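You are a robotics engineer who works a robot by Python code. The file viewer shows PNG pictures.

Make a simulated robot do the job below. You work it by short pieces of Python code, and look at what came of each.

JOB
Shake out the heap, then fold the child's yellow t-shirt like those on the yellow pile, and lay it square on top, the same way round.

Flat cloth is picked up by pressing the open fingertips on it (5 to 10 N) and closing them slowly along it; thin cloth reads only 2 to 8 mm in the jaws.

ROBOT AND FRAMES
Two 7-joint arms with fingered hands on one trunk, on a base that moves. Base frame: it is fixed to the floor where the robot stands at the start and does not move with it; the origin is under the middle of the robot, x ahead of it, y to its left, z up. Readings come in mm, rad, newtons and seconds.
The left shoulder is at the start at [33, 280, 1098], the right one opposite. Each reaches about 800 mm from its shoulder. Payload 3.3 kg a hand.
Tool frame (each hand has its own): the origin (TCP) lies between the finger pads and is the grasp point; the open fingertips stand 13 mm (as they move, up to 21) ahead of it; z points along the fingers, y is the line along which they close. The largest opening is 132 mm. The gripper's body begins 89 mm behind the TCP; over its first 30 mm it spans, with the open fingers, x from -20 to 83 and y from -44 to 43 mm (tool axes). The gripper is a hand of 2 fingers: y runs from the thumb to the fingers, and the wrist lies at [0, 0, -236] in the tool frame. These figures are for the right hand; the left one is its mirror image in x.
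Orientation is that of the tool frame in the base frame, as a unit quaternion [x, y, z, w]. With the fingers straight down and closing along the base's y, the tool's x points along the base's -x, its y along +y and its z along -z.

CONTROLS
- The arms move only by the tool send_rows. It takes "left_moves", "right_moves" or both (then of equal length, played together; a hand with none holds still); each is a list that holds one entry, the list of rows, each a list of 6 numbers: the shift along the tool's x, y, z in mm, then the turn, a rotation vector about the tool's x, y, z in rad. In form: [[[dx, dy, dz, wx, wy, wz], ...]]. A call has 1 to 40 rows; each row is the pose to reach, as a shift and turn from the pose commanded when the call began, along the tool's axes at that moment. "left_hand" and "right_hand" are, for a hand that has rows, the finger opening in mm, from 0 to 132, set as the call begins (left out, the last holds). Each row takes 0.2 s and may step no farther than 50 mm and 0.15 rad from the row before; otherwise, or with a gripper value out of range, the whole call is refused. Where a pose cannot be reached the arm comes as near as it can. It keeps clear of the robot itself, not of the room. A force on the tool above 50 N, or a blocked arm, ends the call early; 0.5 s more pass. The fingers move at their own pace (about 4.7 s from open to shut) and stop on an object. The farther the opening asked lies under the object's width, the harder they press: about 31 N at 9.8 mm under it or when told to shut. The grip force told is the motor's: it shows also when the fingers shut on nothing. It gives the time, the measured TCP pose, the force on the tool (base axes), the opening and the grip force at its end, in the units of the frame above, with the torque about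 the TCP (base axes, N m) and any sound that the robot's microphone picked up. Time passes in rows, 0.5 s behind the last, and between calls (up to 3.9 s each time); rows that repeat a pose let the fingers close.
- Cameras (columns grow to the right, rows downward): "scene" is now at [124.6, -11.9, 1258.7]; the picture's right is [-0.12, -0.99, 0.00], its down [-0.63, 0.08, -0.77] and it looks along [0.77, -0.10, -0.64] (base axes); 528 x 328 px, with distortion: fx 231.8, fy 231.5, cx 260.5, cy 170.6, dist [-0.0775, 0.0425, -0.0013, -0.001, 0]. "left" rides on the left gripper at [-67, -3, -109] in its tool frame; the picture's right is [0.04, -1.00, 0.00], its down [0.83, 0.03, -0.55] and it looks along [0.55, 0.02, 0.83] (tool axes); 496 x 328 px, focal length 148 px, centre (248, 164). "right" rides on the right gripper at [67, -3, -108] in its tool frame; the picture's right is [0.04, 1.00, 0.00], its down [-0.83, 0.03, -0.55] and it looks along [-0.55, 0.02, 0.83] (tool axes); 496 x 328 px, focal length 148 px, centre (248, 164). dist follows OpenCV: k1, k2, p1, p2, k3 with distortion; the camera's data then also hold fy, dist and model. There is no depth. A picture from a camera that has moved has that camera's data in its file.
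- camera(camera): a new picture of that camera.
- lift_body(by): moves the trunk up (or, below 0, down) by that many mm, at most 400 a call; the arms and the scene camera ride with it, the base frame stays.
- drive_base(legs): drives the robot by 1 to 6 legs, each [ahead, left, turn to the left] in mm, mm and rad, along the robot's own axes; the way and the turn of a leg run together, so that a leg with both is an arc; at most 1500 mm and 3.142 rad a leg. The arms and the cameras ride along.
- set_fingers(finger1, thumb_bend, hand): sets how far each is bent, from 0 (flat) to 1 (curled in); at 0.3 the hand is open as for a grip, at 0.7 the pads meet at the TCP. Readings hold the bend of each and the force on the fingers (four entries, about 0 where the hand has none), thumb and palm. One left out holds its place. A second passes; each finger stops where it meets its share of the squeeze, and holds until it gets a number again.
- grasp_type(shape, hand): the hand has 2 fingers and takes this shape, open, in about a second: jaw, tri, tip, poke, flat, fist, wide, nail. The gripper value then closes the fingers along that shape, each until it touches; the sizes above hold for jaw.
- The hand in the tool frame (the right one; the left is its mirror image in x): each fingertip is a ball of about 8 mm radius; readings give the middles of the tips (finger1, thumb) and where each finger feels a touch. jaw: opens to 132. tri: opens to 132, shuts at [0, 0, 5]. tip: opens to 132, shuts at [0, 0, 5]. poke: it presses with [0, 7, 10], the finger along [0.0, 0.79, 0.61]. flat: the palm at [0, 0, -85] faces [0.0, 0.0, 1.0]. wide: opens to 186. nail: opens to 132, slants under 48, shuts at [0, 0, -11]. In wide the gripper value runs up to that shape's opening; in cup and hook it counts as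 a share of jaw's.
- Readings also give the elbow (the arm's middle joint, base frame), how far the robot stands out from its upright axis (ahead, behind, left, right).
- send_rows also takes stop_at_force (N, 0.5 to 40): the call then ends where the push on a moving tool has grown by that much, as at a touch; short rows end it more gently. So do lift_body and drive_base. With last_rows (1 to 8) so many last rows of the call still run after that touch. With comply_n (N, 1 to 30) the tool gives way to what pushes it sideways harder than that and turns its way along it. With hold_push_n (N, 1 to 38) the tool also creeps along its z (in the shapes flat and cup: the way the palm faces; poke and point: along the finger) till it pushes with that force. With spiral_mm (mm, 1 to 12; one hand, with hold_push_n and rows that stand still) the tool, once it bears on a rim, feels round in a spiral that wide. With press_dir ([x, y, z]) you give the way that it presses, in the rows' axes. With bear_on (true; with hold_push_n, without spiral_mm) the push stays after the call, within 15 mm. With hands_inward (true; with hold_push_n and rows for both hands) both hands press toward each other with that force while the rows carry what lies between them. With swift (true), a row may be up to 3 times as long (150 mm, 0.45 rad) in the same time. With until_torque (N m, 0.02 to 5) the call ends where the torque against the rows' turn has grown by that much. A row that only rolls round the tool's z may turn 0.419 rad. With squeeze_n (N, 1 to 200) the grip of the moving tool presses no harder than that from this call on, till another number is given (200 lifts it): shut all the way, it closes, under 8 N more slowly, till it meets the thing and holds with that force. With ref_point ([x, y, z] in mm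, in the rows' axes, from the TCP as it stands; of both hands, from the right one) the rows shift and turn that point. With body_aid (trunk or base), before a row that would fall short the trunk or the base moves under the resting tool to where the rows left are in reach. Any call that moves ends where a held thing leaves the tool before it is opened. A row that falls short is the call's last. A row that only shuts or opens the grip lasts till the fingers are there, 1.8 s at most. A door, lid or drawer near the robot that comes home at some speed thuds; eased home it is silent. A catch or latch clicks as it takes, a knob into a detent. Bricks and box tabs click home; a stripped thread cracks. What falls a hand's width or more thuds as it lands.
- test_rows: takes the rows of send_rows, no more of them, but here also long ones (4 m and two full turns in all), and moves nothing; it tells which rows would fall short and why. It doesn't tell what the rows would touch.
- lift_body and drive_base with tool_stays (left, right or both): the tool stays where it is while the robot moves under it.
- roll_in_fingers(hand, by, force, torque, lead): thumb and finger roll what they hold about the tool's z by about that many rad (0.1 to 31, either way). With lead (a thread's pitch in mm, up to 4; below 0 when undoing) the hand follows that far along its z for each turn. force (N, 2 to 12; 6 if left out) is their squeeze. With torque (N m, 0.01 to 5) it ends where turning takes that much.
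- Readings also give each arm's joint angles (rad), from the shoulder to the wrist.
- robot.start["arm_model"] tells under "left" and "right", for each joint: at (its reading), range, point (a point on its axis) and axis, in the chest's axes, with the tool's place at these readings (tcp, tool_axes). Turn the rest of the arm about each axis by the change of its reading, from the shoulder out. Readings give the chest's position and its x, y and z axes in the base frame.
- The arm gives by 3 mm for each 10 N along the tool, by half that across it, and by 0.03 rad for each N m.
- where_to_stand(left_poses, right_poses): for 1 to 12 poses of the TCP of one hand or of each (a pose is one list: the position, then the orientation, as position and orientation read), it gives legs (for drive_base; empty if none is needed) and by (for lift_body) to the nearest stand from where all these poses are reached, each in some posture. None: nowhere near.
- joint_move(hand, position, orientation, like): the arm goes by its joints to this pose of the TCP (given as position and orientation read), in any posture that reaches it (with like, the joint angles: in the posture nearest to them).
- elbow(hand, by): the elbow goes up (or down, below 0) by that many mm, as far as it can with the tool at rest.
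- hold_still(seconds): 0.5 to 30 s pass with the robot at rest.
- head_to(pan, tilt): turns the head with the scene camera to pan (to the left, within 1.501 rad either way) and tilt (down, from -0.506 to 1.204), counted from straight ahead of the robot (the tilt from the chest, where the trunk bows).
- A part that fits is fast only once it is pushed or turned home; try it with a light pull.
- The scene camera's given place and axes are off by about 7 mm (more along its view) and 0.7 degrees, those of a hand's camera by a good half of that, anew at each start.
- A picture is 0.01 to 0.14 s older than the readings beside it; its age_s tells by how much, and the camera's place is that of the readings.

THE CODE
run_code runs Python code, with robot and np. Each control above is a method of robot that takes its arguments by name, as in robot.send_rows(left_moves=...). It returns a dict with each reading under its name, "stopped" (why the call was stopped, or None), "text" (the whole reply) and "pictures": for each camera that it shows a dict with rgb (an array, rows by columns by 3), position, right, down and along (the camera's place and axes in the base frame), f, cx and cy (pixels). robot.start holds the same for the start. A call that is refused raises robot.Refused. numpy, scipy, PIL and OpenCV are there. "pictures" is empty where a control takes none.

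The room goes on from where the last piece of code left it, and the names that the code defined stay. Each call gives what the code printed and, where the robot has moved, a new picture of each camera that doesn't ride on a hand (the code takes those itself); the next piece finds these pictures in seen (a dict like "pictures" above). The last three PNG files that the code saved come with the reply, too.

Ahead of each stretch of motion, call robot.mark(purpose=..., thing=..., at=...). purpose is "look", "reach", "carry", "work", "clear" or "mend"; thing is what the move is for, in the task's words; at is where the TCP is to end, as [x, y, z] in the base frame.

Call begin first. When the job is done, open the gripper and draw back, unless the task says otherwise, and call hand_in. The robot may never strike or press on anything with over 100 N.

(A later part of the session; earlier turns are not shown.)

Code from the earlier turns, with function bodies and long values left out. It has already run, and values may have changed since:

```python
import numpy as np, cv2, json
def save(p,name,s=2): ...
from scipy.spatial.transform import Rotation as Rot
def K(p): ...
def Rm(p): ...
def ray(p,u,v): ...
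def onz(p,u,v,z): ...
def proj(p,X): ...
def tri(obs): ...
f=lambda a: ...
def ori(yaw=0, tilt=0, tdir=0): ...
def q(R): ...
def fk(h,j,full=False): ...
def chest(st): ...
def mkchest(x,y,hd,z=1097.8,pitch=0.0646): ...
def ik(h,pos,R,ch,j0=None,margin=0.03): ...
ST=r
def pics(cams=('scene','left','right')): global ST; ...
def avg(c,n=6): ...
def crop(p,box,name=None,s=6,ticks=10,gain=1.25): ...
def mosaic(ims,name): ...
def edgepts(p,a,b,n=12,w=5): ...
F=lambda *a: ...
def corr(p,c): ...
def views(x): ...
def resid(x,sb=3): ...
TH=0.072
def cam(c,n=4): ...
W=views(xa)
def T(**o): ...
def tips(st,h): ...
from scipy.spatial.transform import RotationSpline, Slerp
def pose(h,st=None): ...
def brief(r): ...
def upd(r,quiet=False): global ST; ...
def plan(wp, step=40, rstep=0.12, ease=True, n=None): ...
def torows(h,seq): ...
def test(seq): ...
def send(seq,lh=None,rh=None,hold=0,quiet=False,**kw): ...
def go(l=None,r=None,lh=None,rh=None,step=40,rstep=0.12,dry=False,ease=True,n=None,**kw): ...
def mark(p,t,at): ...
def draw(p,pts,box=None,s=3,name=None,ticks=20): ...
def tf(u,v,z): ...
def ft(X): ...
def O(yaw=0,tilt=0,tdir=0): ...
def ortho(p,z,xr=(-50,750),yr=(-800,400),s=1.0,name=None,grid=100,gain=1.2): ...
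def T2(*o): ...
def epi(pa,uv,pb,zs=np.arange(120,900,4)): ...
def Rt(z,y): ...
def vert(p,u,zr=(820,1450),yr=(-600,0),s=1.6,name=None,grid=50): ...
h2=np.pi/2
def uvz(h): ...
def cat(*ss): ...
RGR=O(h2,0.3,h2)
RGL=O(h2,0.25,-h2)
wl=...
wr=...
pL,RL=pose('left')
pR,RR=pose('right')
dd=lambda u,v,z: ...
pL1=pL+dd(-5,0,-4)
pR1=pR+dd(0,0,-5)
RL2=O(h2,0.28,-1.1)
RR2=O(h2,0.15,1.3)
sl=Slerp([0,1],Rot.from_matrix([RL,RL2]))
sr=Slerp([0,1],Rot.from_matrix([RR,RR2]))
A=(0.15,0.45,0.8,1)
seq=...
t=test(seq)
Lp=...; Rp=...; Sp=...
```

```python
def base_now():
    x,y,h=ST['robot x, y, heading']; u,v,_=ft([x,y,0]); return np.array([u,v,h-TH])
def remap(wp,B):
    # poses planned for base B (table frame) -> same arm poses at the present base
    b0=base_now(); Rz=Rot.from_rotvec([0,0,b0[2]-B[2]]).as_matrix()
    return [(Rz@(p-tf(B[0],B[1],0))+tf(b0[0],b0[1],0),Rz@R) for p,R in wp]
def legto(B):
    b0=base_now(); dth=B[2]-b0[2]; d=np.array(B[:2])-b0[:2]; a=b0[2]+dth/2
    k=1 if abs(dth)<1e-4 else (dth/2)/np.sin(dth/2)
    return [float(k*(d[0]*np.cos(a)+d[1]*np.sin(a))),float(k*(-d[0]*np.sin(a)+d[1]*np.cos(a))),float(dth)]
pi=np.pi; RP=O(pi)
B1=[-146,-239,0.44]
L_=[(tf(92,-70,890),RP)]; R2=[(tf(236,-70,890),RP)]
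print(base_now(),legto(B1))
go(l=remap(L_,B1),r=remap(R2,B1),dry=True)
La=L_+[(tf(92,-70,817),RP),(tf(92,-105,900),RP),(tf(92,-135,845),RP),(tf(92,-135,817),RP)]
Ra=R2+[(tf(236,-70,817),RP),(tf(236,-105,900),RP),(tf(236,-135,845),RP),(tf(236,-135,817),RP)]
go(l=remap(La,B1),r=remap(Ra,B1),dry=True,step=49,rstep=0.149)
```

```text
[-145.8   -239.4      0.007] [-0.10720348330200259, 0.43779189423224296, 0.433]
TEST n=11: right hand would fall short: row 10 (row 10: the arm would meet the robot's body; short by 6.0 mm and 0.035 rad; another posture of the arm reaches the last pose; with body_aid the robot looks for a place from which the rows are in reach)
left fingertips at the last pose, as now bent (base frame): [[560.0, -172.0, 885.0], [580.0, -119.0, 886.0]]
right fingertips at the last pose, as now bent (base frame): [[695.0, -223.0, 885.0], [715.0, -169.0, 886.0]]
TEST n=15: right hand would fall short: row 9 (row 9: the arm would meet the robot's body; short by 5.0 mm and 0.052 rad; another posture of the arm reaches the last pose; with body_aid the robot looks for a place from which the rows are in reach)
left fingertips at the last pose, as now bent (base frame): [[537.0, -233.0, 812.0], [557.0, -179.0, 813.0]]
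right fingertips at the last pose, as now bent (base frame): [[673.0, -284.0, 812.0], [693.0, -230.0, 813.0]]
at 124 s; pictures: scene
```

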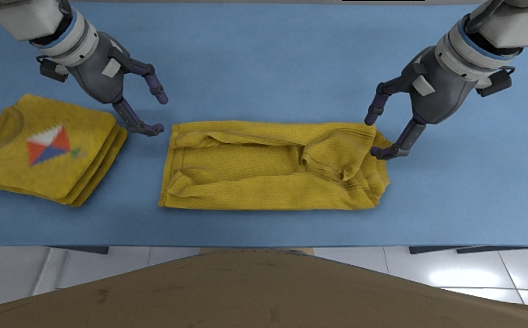

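```python
def short(t):
    s=t['text']; return 'OK' if 'every row is in reach' in s else s.split('\n')[0][:170]
def dry(l=None,r=None,**kw):
    wp={h:v for h,v in(('left',l),('right',r)) if v is not None}; seq=plan(wp,kw.get('step',49),kw.get('rstep',0.149),kw.get('ease',True))
    return short(robot.test_rows(**{h+'_moves':[torows(h,s)] for h,s in seq.items()}))
print('right alone',dry(l=[(tf(213,-20,906),pose('left')[1])],r=remap(R2,B1)))
for B in ([-146,-239,0.44],[-146,-210,0.44],[-146,-239,0.55],[-160,-190,0.35],[-146,-180,0.3]):
  for tl,tr in((0,0),(0.15,0),(0.25,0),(0.15,0.1)):
    RPL=O(pi,tl,0); RPR=O(pi,tr,pi)
    La=[(tf(90,-70,890),RPL),(tf(90,-70,817),RPL),(tf(90,-105,900),RPL),(tf(90,-135,845),RPL),(tf(90,-135,817),RPL)]
    Ra=[(tf(238,-70,890),RPR),(tf(238,-70,817),RPR),(tf(238,-105,900),RPR),(tf(238,-135,845),RPR),(tf(238,-135,817),RPR)]
    print(B,tl,tr,dry(remap(La,B),remap(Ra,B)))
```

```text
right alone right hand would fall short: row 9 (row 9: the arm would meet the robot's body; short by 14.0 mm and 0.07 rad; another posture of the arm reaches the last pose; with body
[-146, -239, 0.44] 0 0 right hand would fall short: row 9 (row 9: the arm would meet the robot's body; short by 5.0 mm and 0.052 rad; another posture of the arm reaches the last pose; with body
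[-146, -239, 0.44] 0.15 0 right hand would fall short: row 9 (row 9: the arm would meet the robot's body; short by 6.0 mm and 0.052 rad; another posture of the arm reaches the last pose; with body
[-146, -239, 0.44] 0.25 0 right hand would fall short: row 9 (row 9: the arm would meet the robot's body; short by 6.0 mm and 0.052 rad; another posture of the arm reaches the last pose; with body
[-146, -239, 0.44] 0.15 0.1 right hand would fall short: row 9 (row 9: the arm would meet the robot's body; short by 8.0 mm and 0.052 rad; another posture of the arm reaches the last pose; with body
[-146, -210, 0.44] 0 0 left hand would fall short: row 14, 15 (row 14: the arm would meet the robot's body; short by 45.0 mm and 0.0 rad; the last pose is in reach with the trunk moved by -150.
[-146, -210, 0.44] 0.15 0 left hand would fall short: row 14, 15 (row 14: the arm would meet the robot's body; short by 43.0 mm and 0.0 rad; no clear posture reaches the last pose from here; it do
[-146, -210, 0.44] 0.25 0 left hand would fall short: row 13, 14, 15 (row 13: the arm would meet the robot's body; short by 13.0 mm and 0.0 rad; the last pose is in reach with the trunk moved by 1
[-146, -210, 0.44] 0.15 0.1 left hand would fall short: row 13, 14 (row 13: the arm would meet the robot's body; short by 36.0 mm and 0.0 rad; no clear posture reaches the last pose from here; it do
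[-146, -239, 0.55] 0 0 left hand would fall short: row 13, 14 (row 13: the arm would meet the robot's body; short by 45.0 mm and 0.0 rad; the last pose is in reach with the trunk moved by -150.
[-146, -239, 0.55] 0.15 0 left hand would fall short: row 13, 14 (row 13: the arm would meet the robot's body; short by 23.0 mm and 0.0 rad; the last pose is in reach with the trunk moved by 50.0 
[-146, -239, 0.55] 0.25 0 left hand would fall short: row 13, 14 (row 13: the arm would meet the robot's body; short by 23.0 mm and 0.0 rad; the last pose is in reach with the trunk moved by 100.0
[-146, -239, 0.55] 0.15 0.1 left hand would fall short: row 13, 14 (row 13: the arm would meet the robot's body; short by 23.0 mm and 0.0 rad; the last pose is in reach with the trunk moved by 50.0 
[-160, -190, 0.35] 0 0 left hand would fall short: row 14, 15 (row 14: the arm would meet the robot's body; short by 36.0 mm and 0.0 rad; the last pose is in reach with the trunk moved by -150.
[-160, -190, 0.35] 0.15 0 left hand would fall short: row 14, 15 (row 14: the arm would meet the robot's body; short by 45.0 mm and 0.0 rad; no clear posture reaches the last pose from here; it do
[-160, -190, 0.35] 0.25 0 left hand would fall short: row 13, 14, 15 (row 13: the arm would meet the robot's body; short by 10.0 mm and 0.0 rad; the last pose is in reach with the trunk moved by 1
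[-160, -190, 0.35] 0.15 0.1 left hand would fall short: row 14, 15 (row 14: the arm would meet the robot's body; short by 47.0 mm and 0.0 rad; no clear posture reaches the last pose from here; it do
[-146, -180, 0.3] 0 0 left hand would fall short: row 15, 16 (row 15: the arm would meet the robot's body; short by 33.0 mm and 0.0 rad; the last pose is in reach with the trunk moved by -150.
[-146, -180, 0.3] 0.15 0 left hand would fall short: row 14, 15 (row 14: the arm would meet the robot's body; short by 48.0 mm and 0.0 rad; the last pose is in reach with the trunk moved by 150.0
[-146, -180, 0.3] 0.25 0 left hand would fall short: row 9, 12, 13, 14, 15 (row 9: the arm would meet the robot's body; short by 4.0 mm and 0.122 rad; the last pose is in reach with the trunk mov
[-146, -180, 0.3] 0.15 0.1 left hand would fall short: row 14, 15 (row 14: the arm would meet the robot's body; short by 48.0 mm and 0.0 rad; the last pose is in reach with the trunk moved by 150.0
at 124 s; pictures: scene
```

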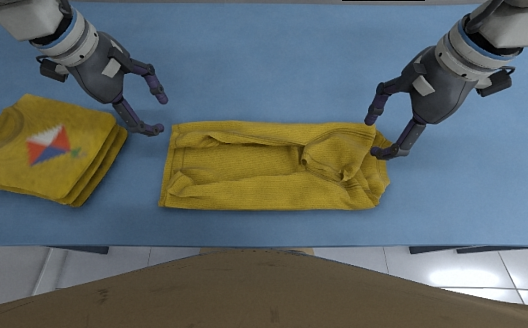

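```python
for hd in (0.55,0.65):
  for yc in (0,10,20):
    ub=-138; vb=-70-(164-ub)*np.tan(hd)-yc/np.cos(hd)
    B=[ub,round(vb),hd]
    La=[(tf(90,-70,880),RP),(tf(90,-70,817),RP),(tf(90,-95,885),O(pi,0.05,-h2)),(tf(90,-112,845),O(pi,0.12,-h2))]
    Ra=[(tf(238,-70,880),RP),(tf(238,-70,817),RP),(tf(238,-95,885),RP),(tf(238,-112,845),O(pi,0.1,h2))]
    print(B,yc,dry(remap(La,B),remap(Ra,B)))
```

```text
[-138, -255, 0.55] 0 OK
[-138, -267, 0.55] 10 OK
[-138, -279, 0.55] 20 OK
[-138, -300, 0.65] 0 OK
[-138, -312, 0.65] 10 OK
[-138, -325, 0.65] 20 right hand would fall short: row 7, 8, 9 (row 7: the arm would meet the robot's body; short by 9.0 mm and 0.087 rad; another posture of the arm reaches the last pose; wit
at 124 s; pictures: scene
```

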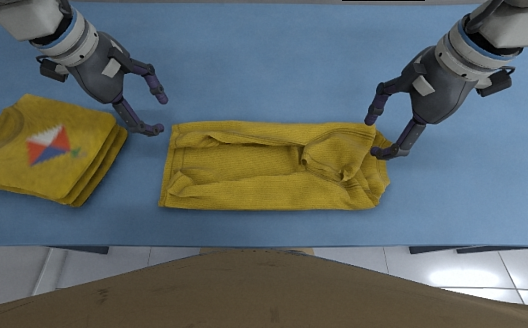

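```python
B1=[-140,-270,0.55]
wl=remap([(tf(90,-70,885),RP)],B1); wr=remap([(tf(238,-70,885),RP)],B1)
seq=plan({'left':wl,'right':wr}); t=test(seq)
if short(t)=='OK':
    mark('reach','hem of the t-shirt',tf(90,-70,817))
    r=send(seq,lh=32,rh=32,quiet=True)
    r=upd(robot.drive_base(legs=[legto(B1)])); print(base_now(),uvz('left'),uvz('right'))
    Rp=cam('right',3); Lp=cam('left',3); save(Lp,'a.png',2); save(Rp,'c.png',2)
    mosaic([ortho(Lp,808,(20,310),(-200,20),3,None,20),ortho(Rp,808,(20,310),(-200,20),3,None,20)],'b.png')
```

```text
TEST n=10: every row is in reach
left fingertips at the last pose, as now bent (base frame): [[570.0, -171.0, 880.0], [596.0, -120.0, 881.0]]
right fingertips at the last pose, as now bent (base frame): [[703.0, -238.0, 880.0], [729.0, -187.0, 881.0]]
t=129.5 stopped=None base=[290.9, -245.3, 0.614] chestz=1118
 left p=[512.0, -34.7, 884.7] F=[0.1, 0.0, 0.2] gap=33.4 grip=0.0 j=[2.1, -0.0, -1.78, 1.93, -1.2, 0.36, 1.4]
 right p=[660.4, -25.1, 884.7] F=[0.2, -0.1, -0.2] gap=31.9 grip=0.2 j=[2.1, -0.23, -2.11, 1.21, -1.12, 0.65, -1.13]
[-144.5   -265.6      0.542] [ 91.2 -71.4 884.7] [239.9 -72.5 884.7]
at 130 s; pictures: scene, a.png, c.png, b.png
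```

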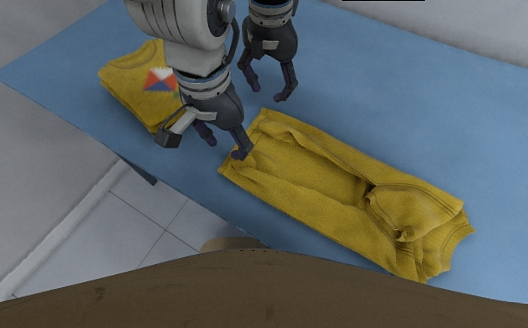

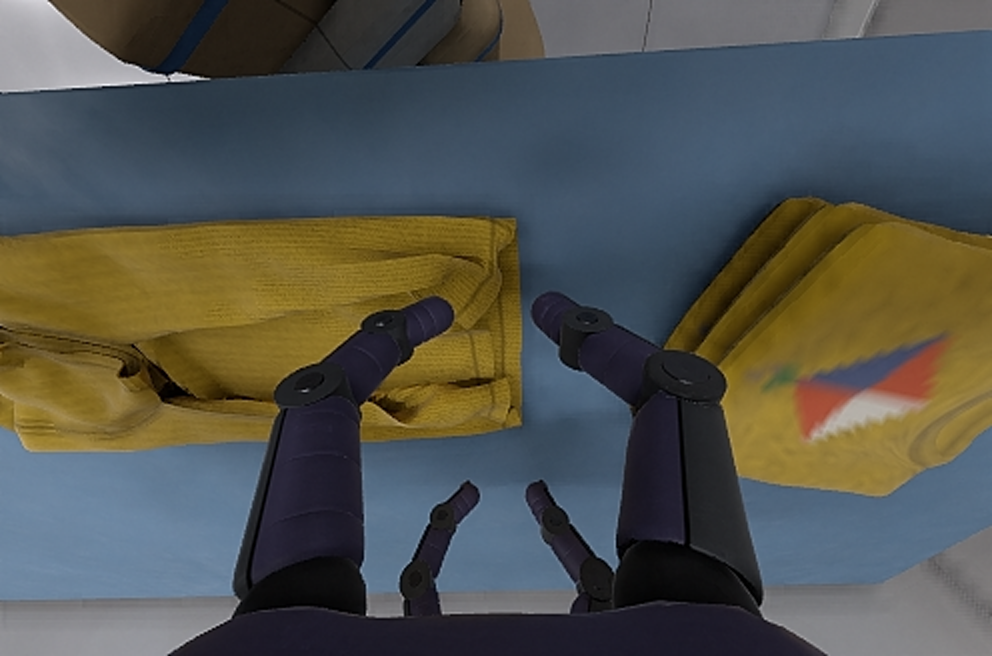

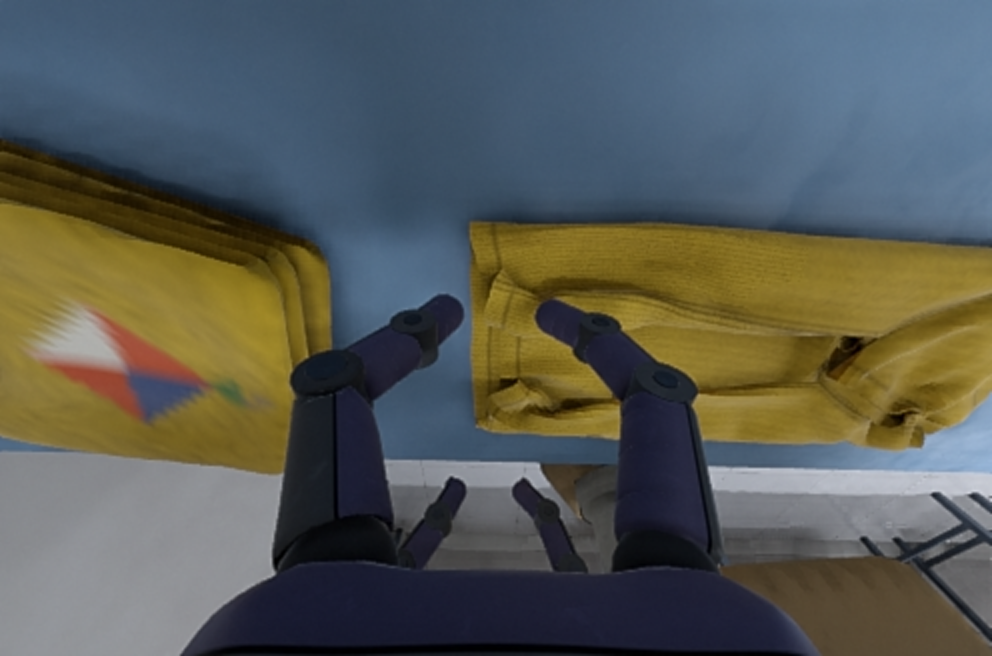

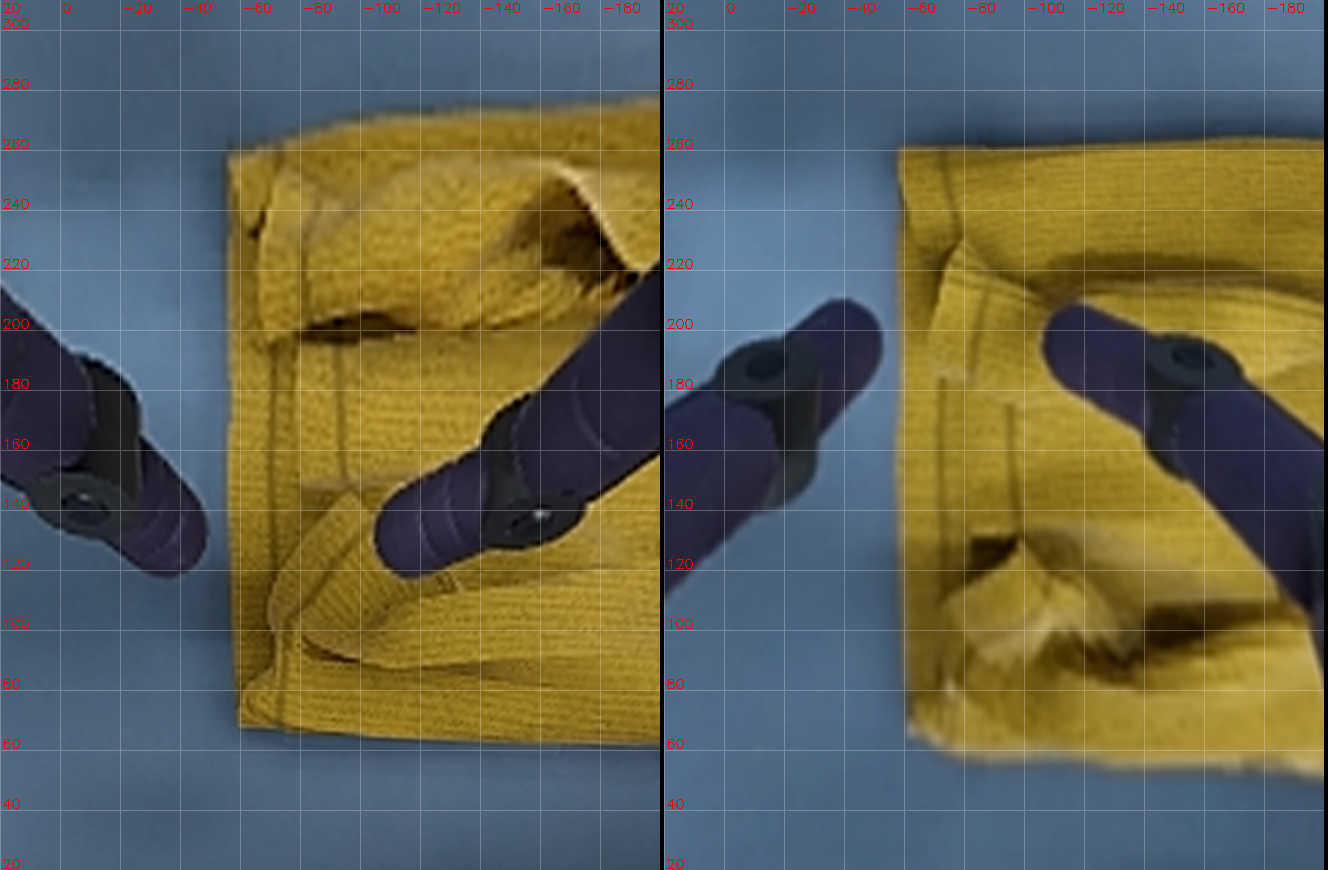

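```python
RP1=O(pi,0.08,-h2)
wl=[(tf(90,-73,818),RP1)]; wr=[(tf(238,-72,818),RP1)]
seq=plan({'left':wl,'right':wr},step=20); t=test(seq)
if short(t)=='OK':
    r=send(seq,quiet=True)
    mark('work','pinch the hem of the t-shirt',wl[0][0])
    r=send({'left':[pose('left')]*2,'right':[pose('right')]*2},hold_push_n=5,quiet=True); print(uvz('left'),uvz('right'),r['left_ft_force'],r['right_ft_force'])
    a=[crop(cam('left',2),(170,90,330,210),s=4),crop(cam('right',2),(170,90,330,210),s=4)]
    r=send({'left':[pose('left')]*8,'right':[pose('right')]*8},lh=0,rh=0,hold_push_n=5); print(uvz('left'),uvz('right'))
    Rp=cam('right',2); Lp=cam('left',2); mosaic(a,'a.png'); mosaic([crop(Lp,(170,90,330,210),s=5),crop(Rp,(170,90,330,210),s=5)],'b.png')
    Sp=cam('scene',3); ortho(Sp,814,(0,400),(-600,0),2.2,'c.png',50)
```

```text
TEST n=5: right hand would fall short: row 3, 4, 5 (row 3: the arm would meet the robot's body; short by 17.0 mm and 0.017 rad; the last pose is in reach with the trunk moved by -300.0 mm; with body_aid the robot looks for a place from which the rows are in reach)
left fingertips at the last pose, as now bent (base frame): [[512.0, -61.0, 815.0], [509.0, -12.0, 812.0]]
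right fingertips at the last pose, as now bent (base frame): [[660.0, -48.0, 815.0], [656.0, -1.0, 811.0]]
at 130 s; pictures: scene
```

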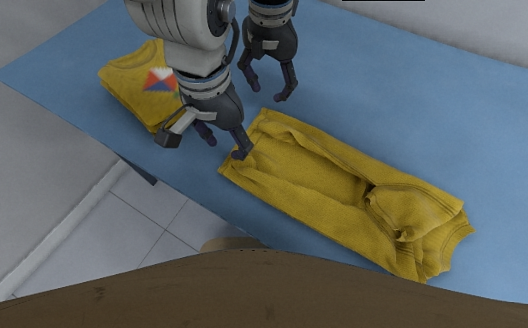

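```python
for tr in (0.05,0.03,0.0):
    print(tr,dry(l=wl,r=[(tf(238,-72,818),O(pi,tr,-h2))],step=20))
```

```text
0.05 OK
0.03 OK
0.0 OK
at 130 s; pictures: scene
```

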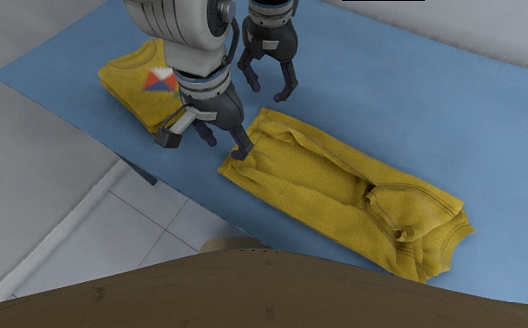

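```python
wr=[(tf(238,-72,818),O(pi,0.03,-h2))]
r=go(l=wl,r=wr,step=20,quiet=True)
mark('work','pinch the hem of the t-shirt',wl[0][0])
r=send({'left':[pose('left')]*2,'right':[pose('right')]*2},hold_push_n=5,quiet=True); print(uvz('left'),uvz('right'),r['left_ft_force'],r['right_ft_force'],r['stopped'])
a=[crop(cam('left',2),(170,90,330,210),s=4),crop(cam('right',2),(170,90,330,210),s=4)]
r=send({'left':[pose('left')]*8,'right':[pose('right')]*8},lh=0,rh=0,hold_push_n=5); print(uvz('left'),uvz('right'))
Rp=cam('right',2); Lp=cam('left',2); mosaic(a,'a.png'); mosaic([crop(Lp,(170,90,330,210),s=5),crop(Rp,(170,90,330,210),s=5)],'b.png')
Sp=cam('scene',3); ortho(Sp,814,(0,400),(-600,0),2.2,'c.png',50)
```

```text
[ 90.1 -73.5 816.3] [238.  -72.6 816.2] [0.6, -0.6, 4.3] [-0.5, -0.2, 3.3] None
t=135.5 stopped=None base=[291.0, -245.3, 0.612] chestz=1118
 left p=[511.1, -37.2, 815.5] F=[0.0, -0.3, 6.8] gap=5.2 grip=31.4 j=[1.9, 0.03, -1.88, 1.93, -1.12, 0.17, 1.35]
 right p=[658.6, -25.3, 815.7] F=[0.0, 0.1, 4.1] gap=4.6 grip=31.2 j=[1.94, -0.28, -2.19, 1.14, -1.06, 0.56, -1.13]
 left joints allow a turn about the tool's z of: [4.538, -1.745]
 right joints allow a turn about the tool's z of: [4.363, 0.0]
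[ 90.1 -73.9 815.5] [238.1 -72.6 815.7]
at 135 s; pictures: scene, a.png, b.png, c.png
```

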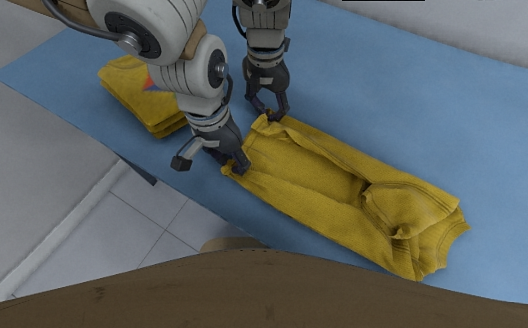

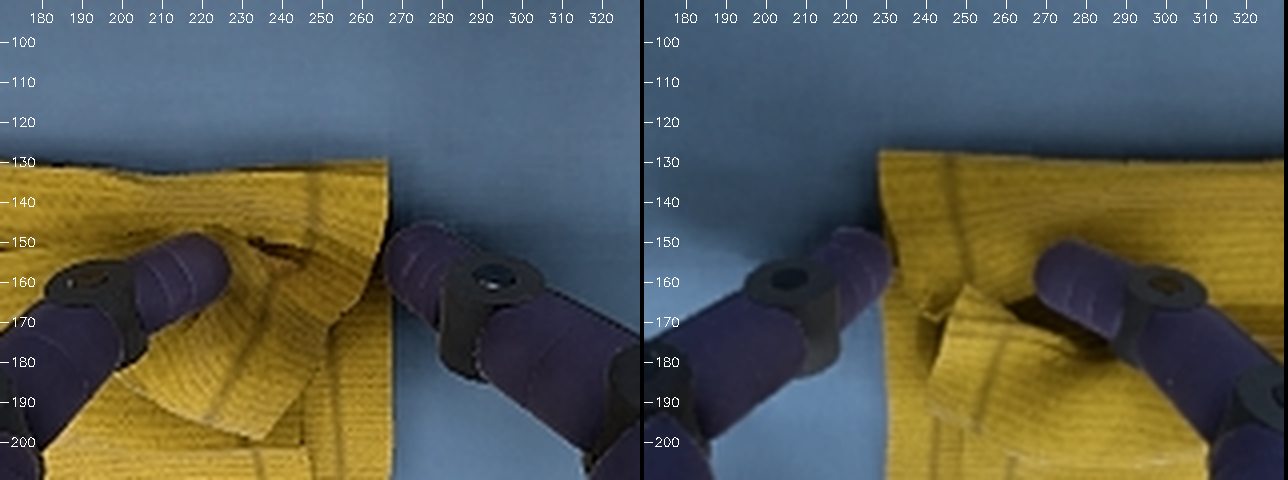

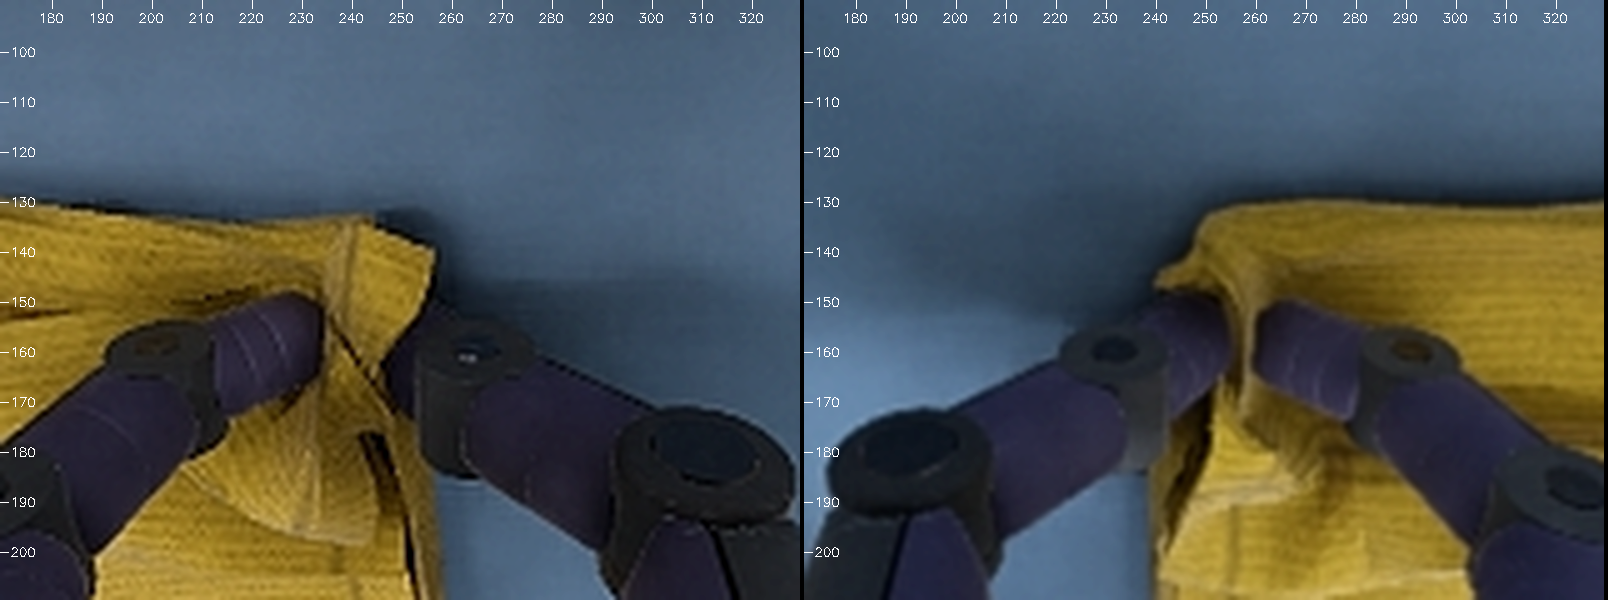

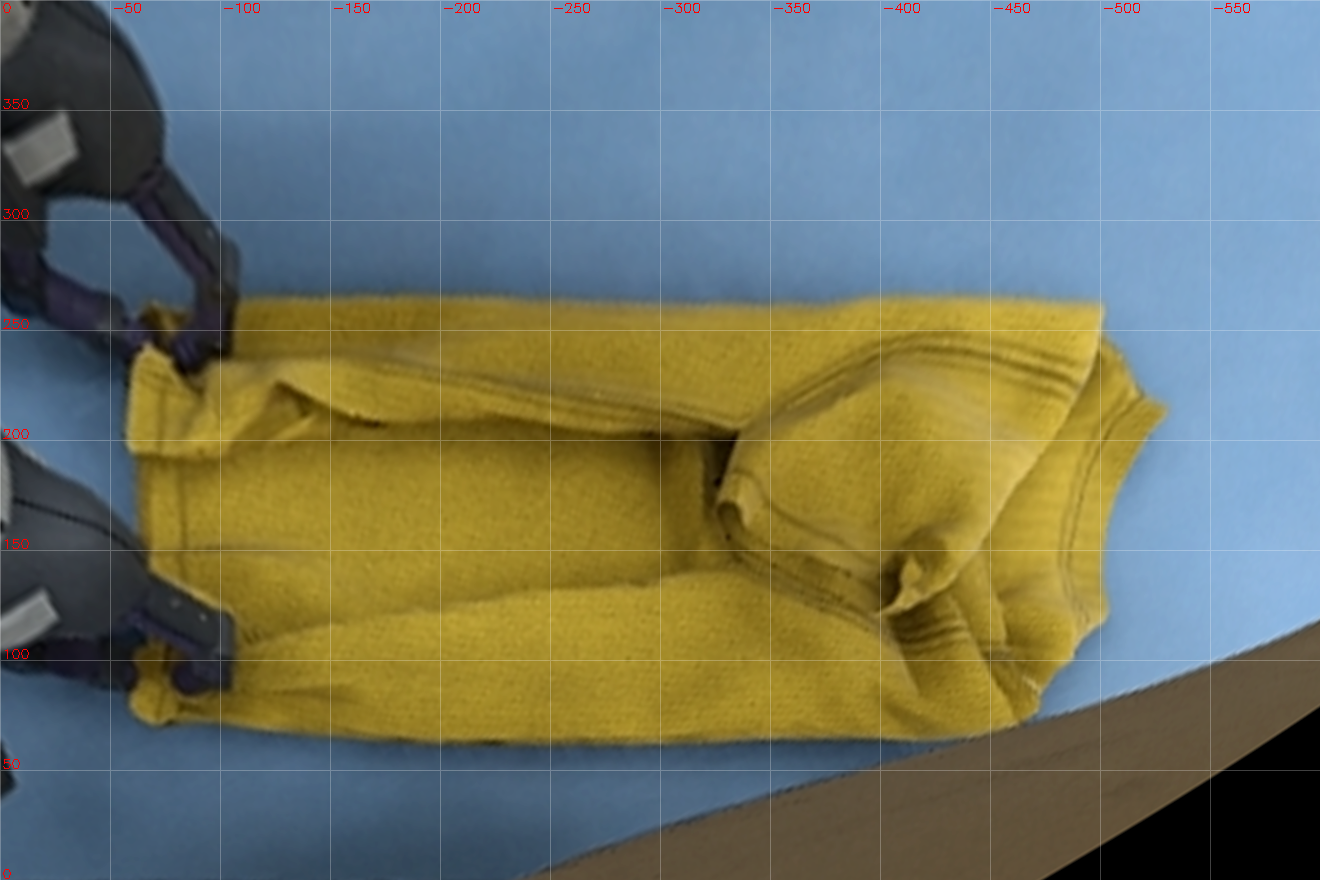

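```python
wl=[(tf(90,-80,850),O(pi,0.09,-h2)),(tf(90,-98,905),O(pi,0.12,-h2))]; wr=[(tf(238,-79,850),O(pi,0.03,-h2)),(tf(238,-97,905),O(pi,0.0,-h2))]
print(dry(l=wl,r=wr,step=25))
for tl,tr in((0.12,0.1),(0.18,0.1),(0.18,0.0),(0.25,0.0)):
    print(tl,tr,dry(l=wl+[(tf(90,-123,848),O(pi,tl,-h2))],r=wr+[(tf(238,-122,848),O(pi,tr,h2))],step=25))
```

```text
OK
0.12 0.1 OK
0.18 0.1 OK
0.18 0.0 OK
0.25 0.0 OK
at 135 s; pictures: scene
```

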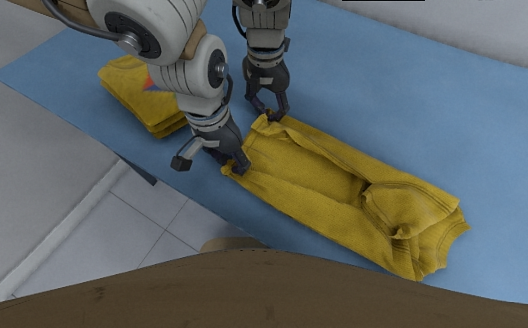

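```python
mark('work','fold the t-shirt in half',tf(90,-468,848))
r=go(l=wl,r=wr,step=25,quiet=True)
b=base_now(); r=upd(robot.drive_base(legs=[legto([b[0],b[1]-342,b[2]])])); print(base_now(),uvz('left'),uvz('right'))
Rp=cam('right',2); Lp=cam('left',2); save(Lp,'a.png',2); save(Rp,'b.png',2)
Sp=cam('scene',3); ortho(Sp,814,(0,400),(-650,-100),2.2,'c.png',50)
```

```text
t=139.5 stopped=None base=[328.4, -600.2, 0.609] chestz=1118
 left p=[546.3, -407.7, 903.1] F=[0.3, -0.3, 0.0] gap=5.0 grip=31.2 j=[2.07, 0.04, -1.69, 1.93, -1.2, 0.4, 1.42]
 right p=[693.7, -397.6, 902.2] F=[-0.1, 0.4, -0.2] gap=4.4 grip=30.6 j=[2.15, -0.12, -2.04, 1.37, -1.14, 0.61, -1.1]
[-132.6   -622.3      0.537] [  98.6 -445.9  903.1] [ 246.3 -446.5  902.2]
at 140 s; pictures: scene, a.png, b.png, c.png
```

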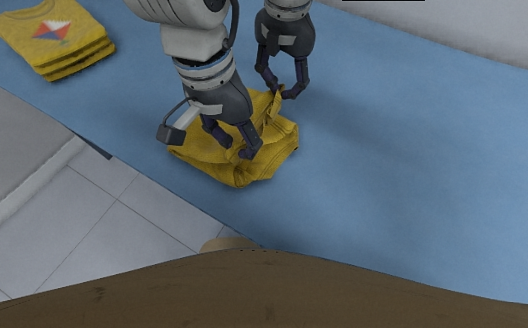

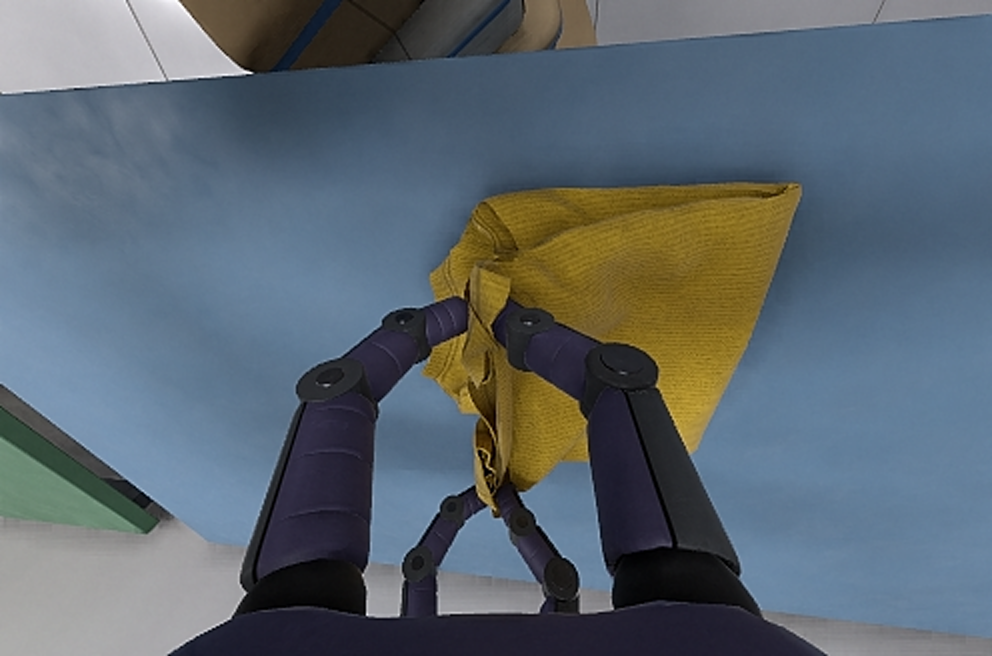

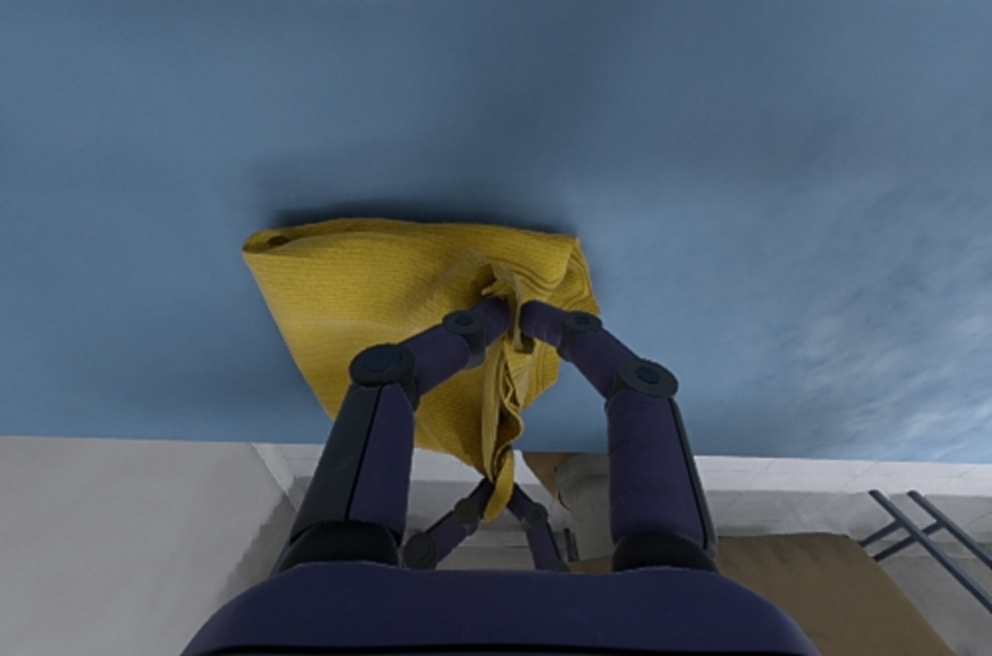

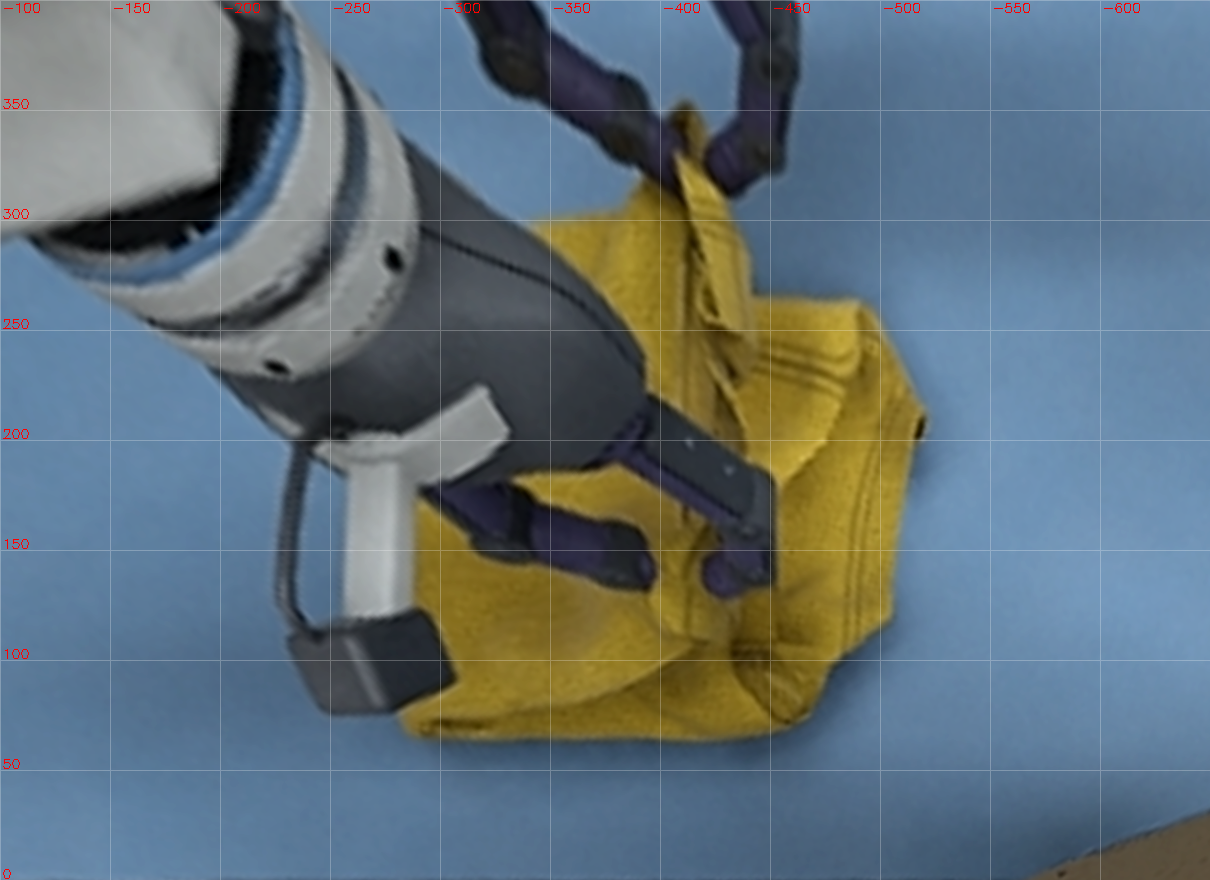

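```python
print('near fold corner',ft(onz(Lp,400.5,93,812)),'scene',ft(onz(Sp,167,148,812)))
print('far fold corner',ft(onz(Rp,121,123,818)),T2((Rp,121,123),(Lp,348,228)))
print('near neck',T2((Lp,215,137),(Sp,270,178)),'far neck',T2((Lp,210.5,186),(Rp,300,155),(Sp,299,145)))
mosaic([ortho(Lp,812,(20,320),(-560,-240),2.6,None,20),ortho(Rp,815,(20,320),(-560,-240),2.6,None,20)],'a.png')
```

```text
near fold corner [  63.3 -286.8  812. ] scene [  70.1 -283.3  812. ]
far fold corner [ 242.2 -278.3  818. ] (array([ 253. , -301.7,  850.6]), [3.5, 3.5])
near neck (array([ 115.9, -505.6,  818.3]), [1.4, 1.4]) far neck (array([ 206.1, -526.1,  826.3]), [3.2, 2.7, 3.9])
at 140 s; pictures: a.png
```

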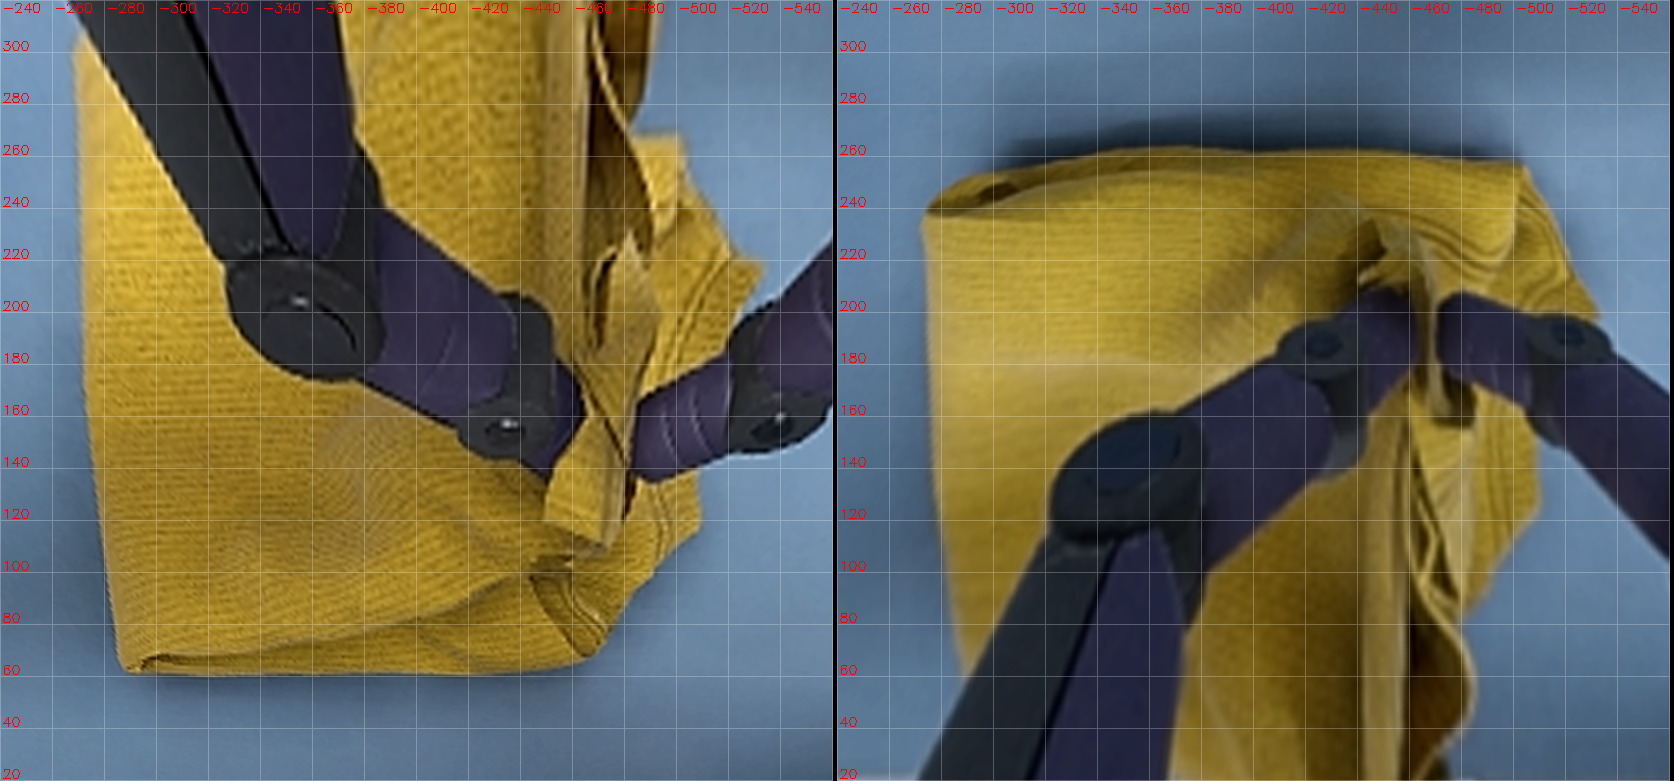

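```python
for tl in (0.15,0.2,0.25):
    wl=[(tf(91,-463,838),O(pi,tl,-h2))]; wr=[(tf(239,-468,840),O(pi,0.1,h2))]
    print(tl,dry(l=wl,r=wr,step=20),'|',dry(l=wl+[(tf(98,-476,820),O(pi,tl,-h2))],r=wr+[(tf(232,-496,820),O(pi,0.15,h2))],step=20))
for tl in (0.0,0.05,0.1):
    print(tl,dry(l=[(tf(91,-463,838),O(pi,0.15,-h2)),(tf(98,-476,820),O(pi,tl,-h2))],r=wr+[(tf(232,-496,820),O(pi,0.15,h2))],step=20))
```

```text
0.15 OK | OK
0.2 OK | OK
0.25 OK | OK
0.0 OK
0.05 OK
0.1 OK
at 140 s; pictures: scene
```

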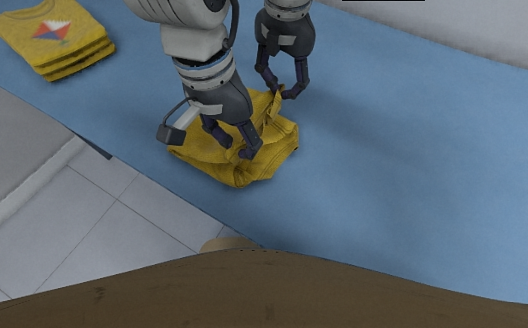

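```python
wl=[(tf(91,-463,838),O(pi,0.03,-h2))]; wr=[(tf(239,-468,840),O(pi,0.12,h2))]
t=dry(l=wl,r=wr,step=18); print(t)
if t=='OK':
    r=go(l=wl,r=wr,step=18,quiet=True); print(uvz('left'),uvz('right'),r['left_ft_force'],r['right_ft_force'])
    a=[crop(cam('left',2),(140,50,496,250),s=2),crop(cam('right',2),(20,60,340,250),s=2)]
    mark('clear','hem of the t-shirt',tf(91,-463,850))
    pL,RL=pose('left'); pR,RR=pose('right')
    r=send({'left':[(pL,RL)]*5+[(pL+[0,0,z],RL) for z in(6,14)],'right':[(pR,RR)]*5+[(pR+[0,0,z],RR) for z in(6,14)]},lh=46,rh=46)
    Rp=cam('right',2); Lp=cam('left',2); mosaic(a,'a.png'); mosaic([crop(Lp,(140,50,496,250),s=3),crop(Rp,(20,60,340,250),s=2)],'b.png')
    Sp=cam('scene',3); mosaic([ortho(p,818,(20,320),(-560,-260),2,None,20) for p in(Sp,Lp,Rp)],'c.png')
```

```text
OK
[  91.1 -464.1  838.1] [ 238.4 -469.1  840.5] [0.5, 0.2, 0.7] [-0.2, 0.4, -0.2]
t=143.7 stopped=None base=[328.4, -600.0, 0.609] chestz=1118
 left p=[540.1, -426.0, 851.8] F=[0.3, -0.1, 0.2] gap=45.8 grip=0.0 j=[1.98, -0.11, -1.75, 1.92, -1.21, 0.26, 1.51]
 right p=[688.5, -421.0, 853.8] F=[0.2, 0.0, -0.1] gap=45.6 grip=0.1 j=[2.04, 0.08, -1.99, 1.69, -1.04, 0.29, -0.96]
 left joints allow a turn about the tool's z of: [4.014, -1.571]
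 right joints allow a turn about the tool's z of: [4.014, -2.269]
at 145 s; pictures: scene, a.png, b.png, c.png
```

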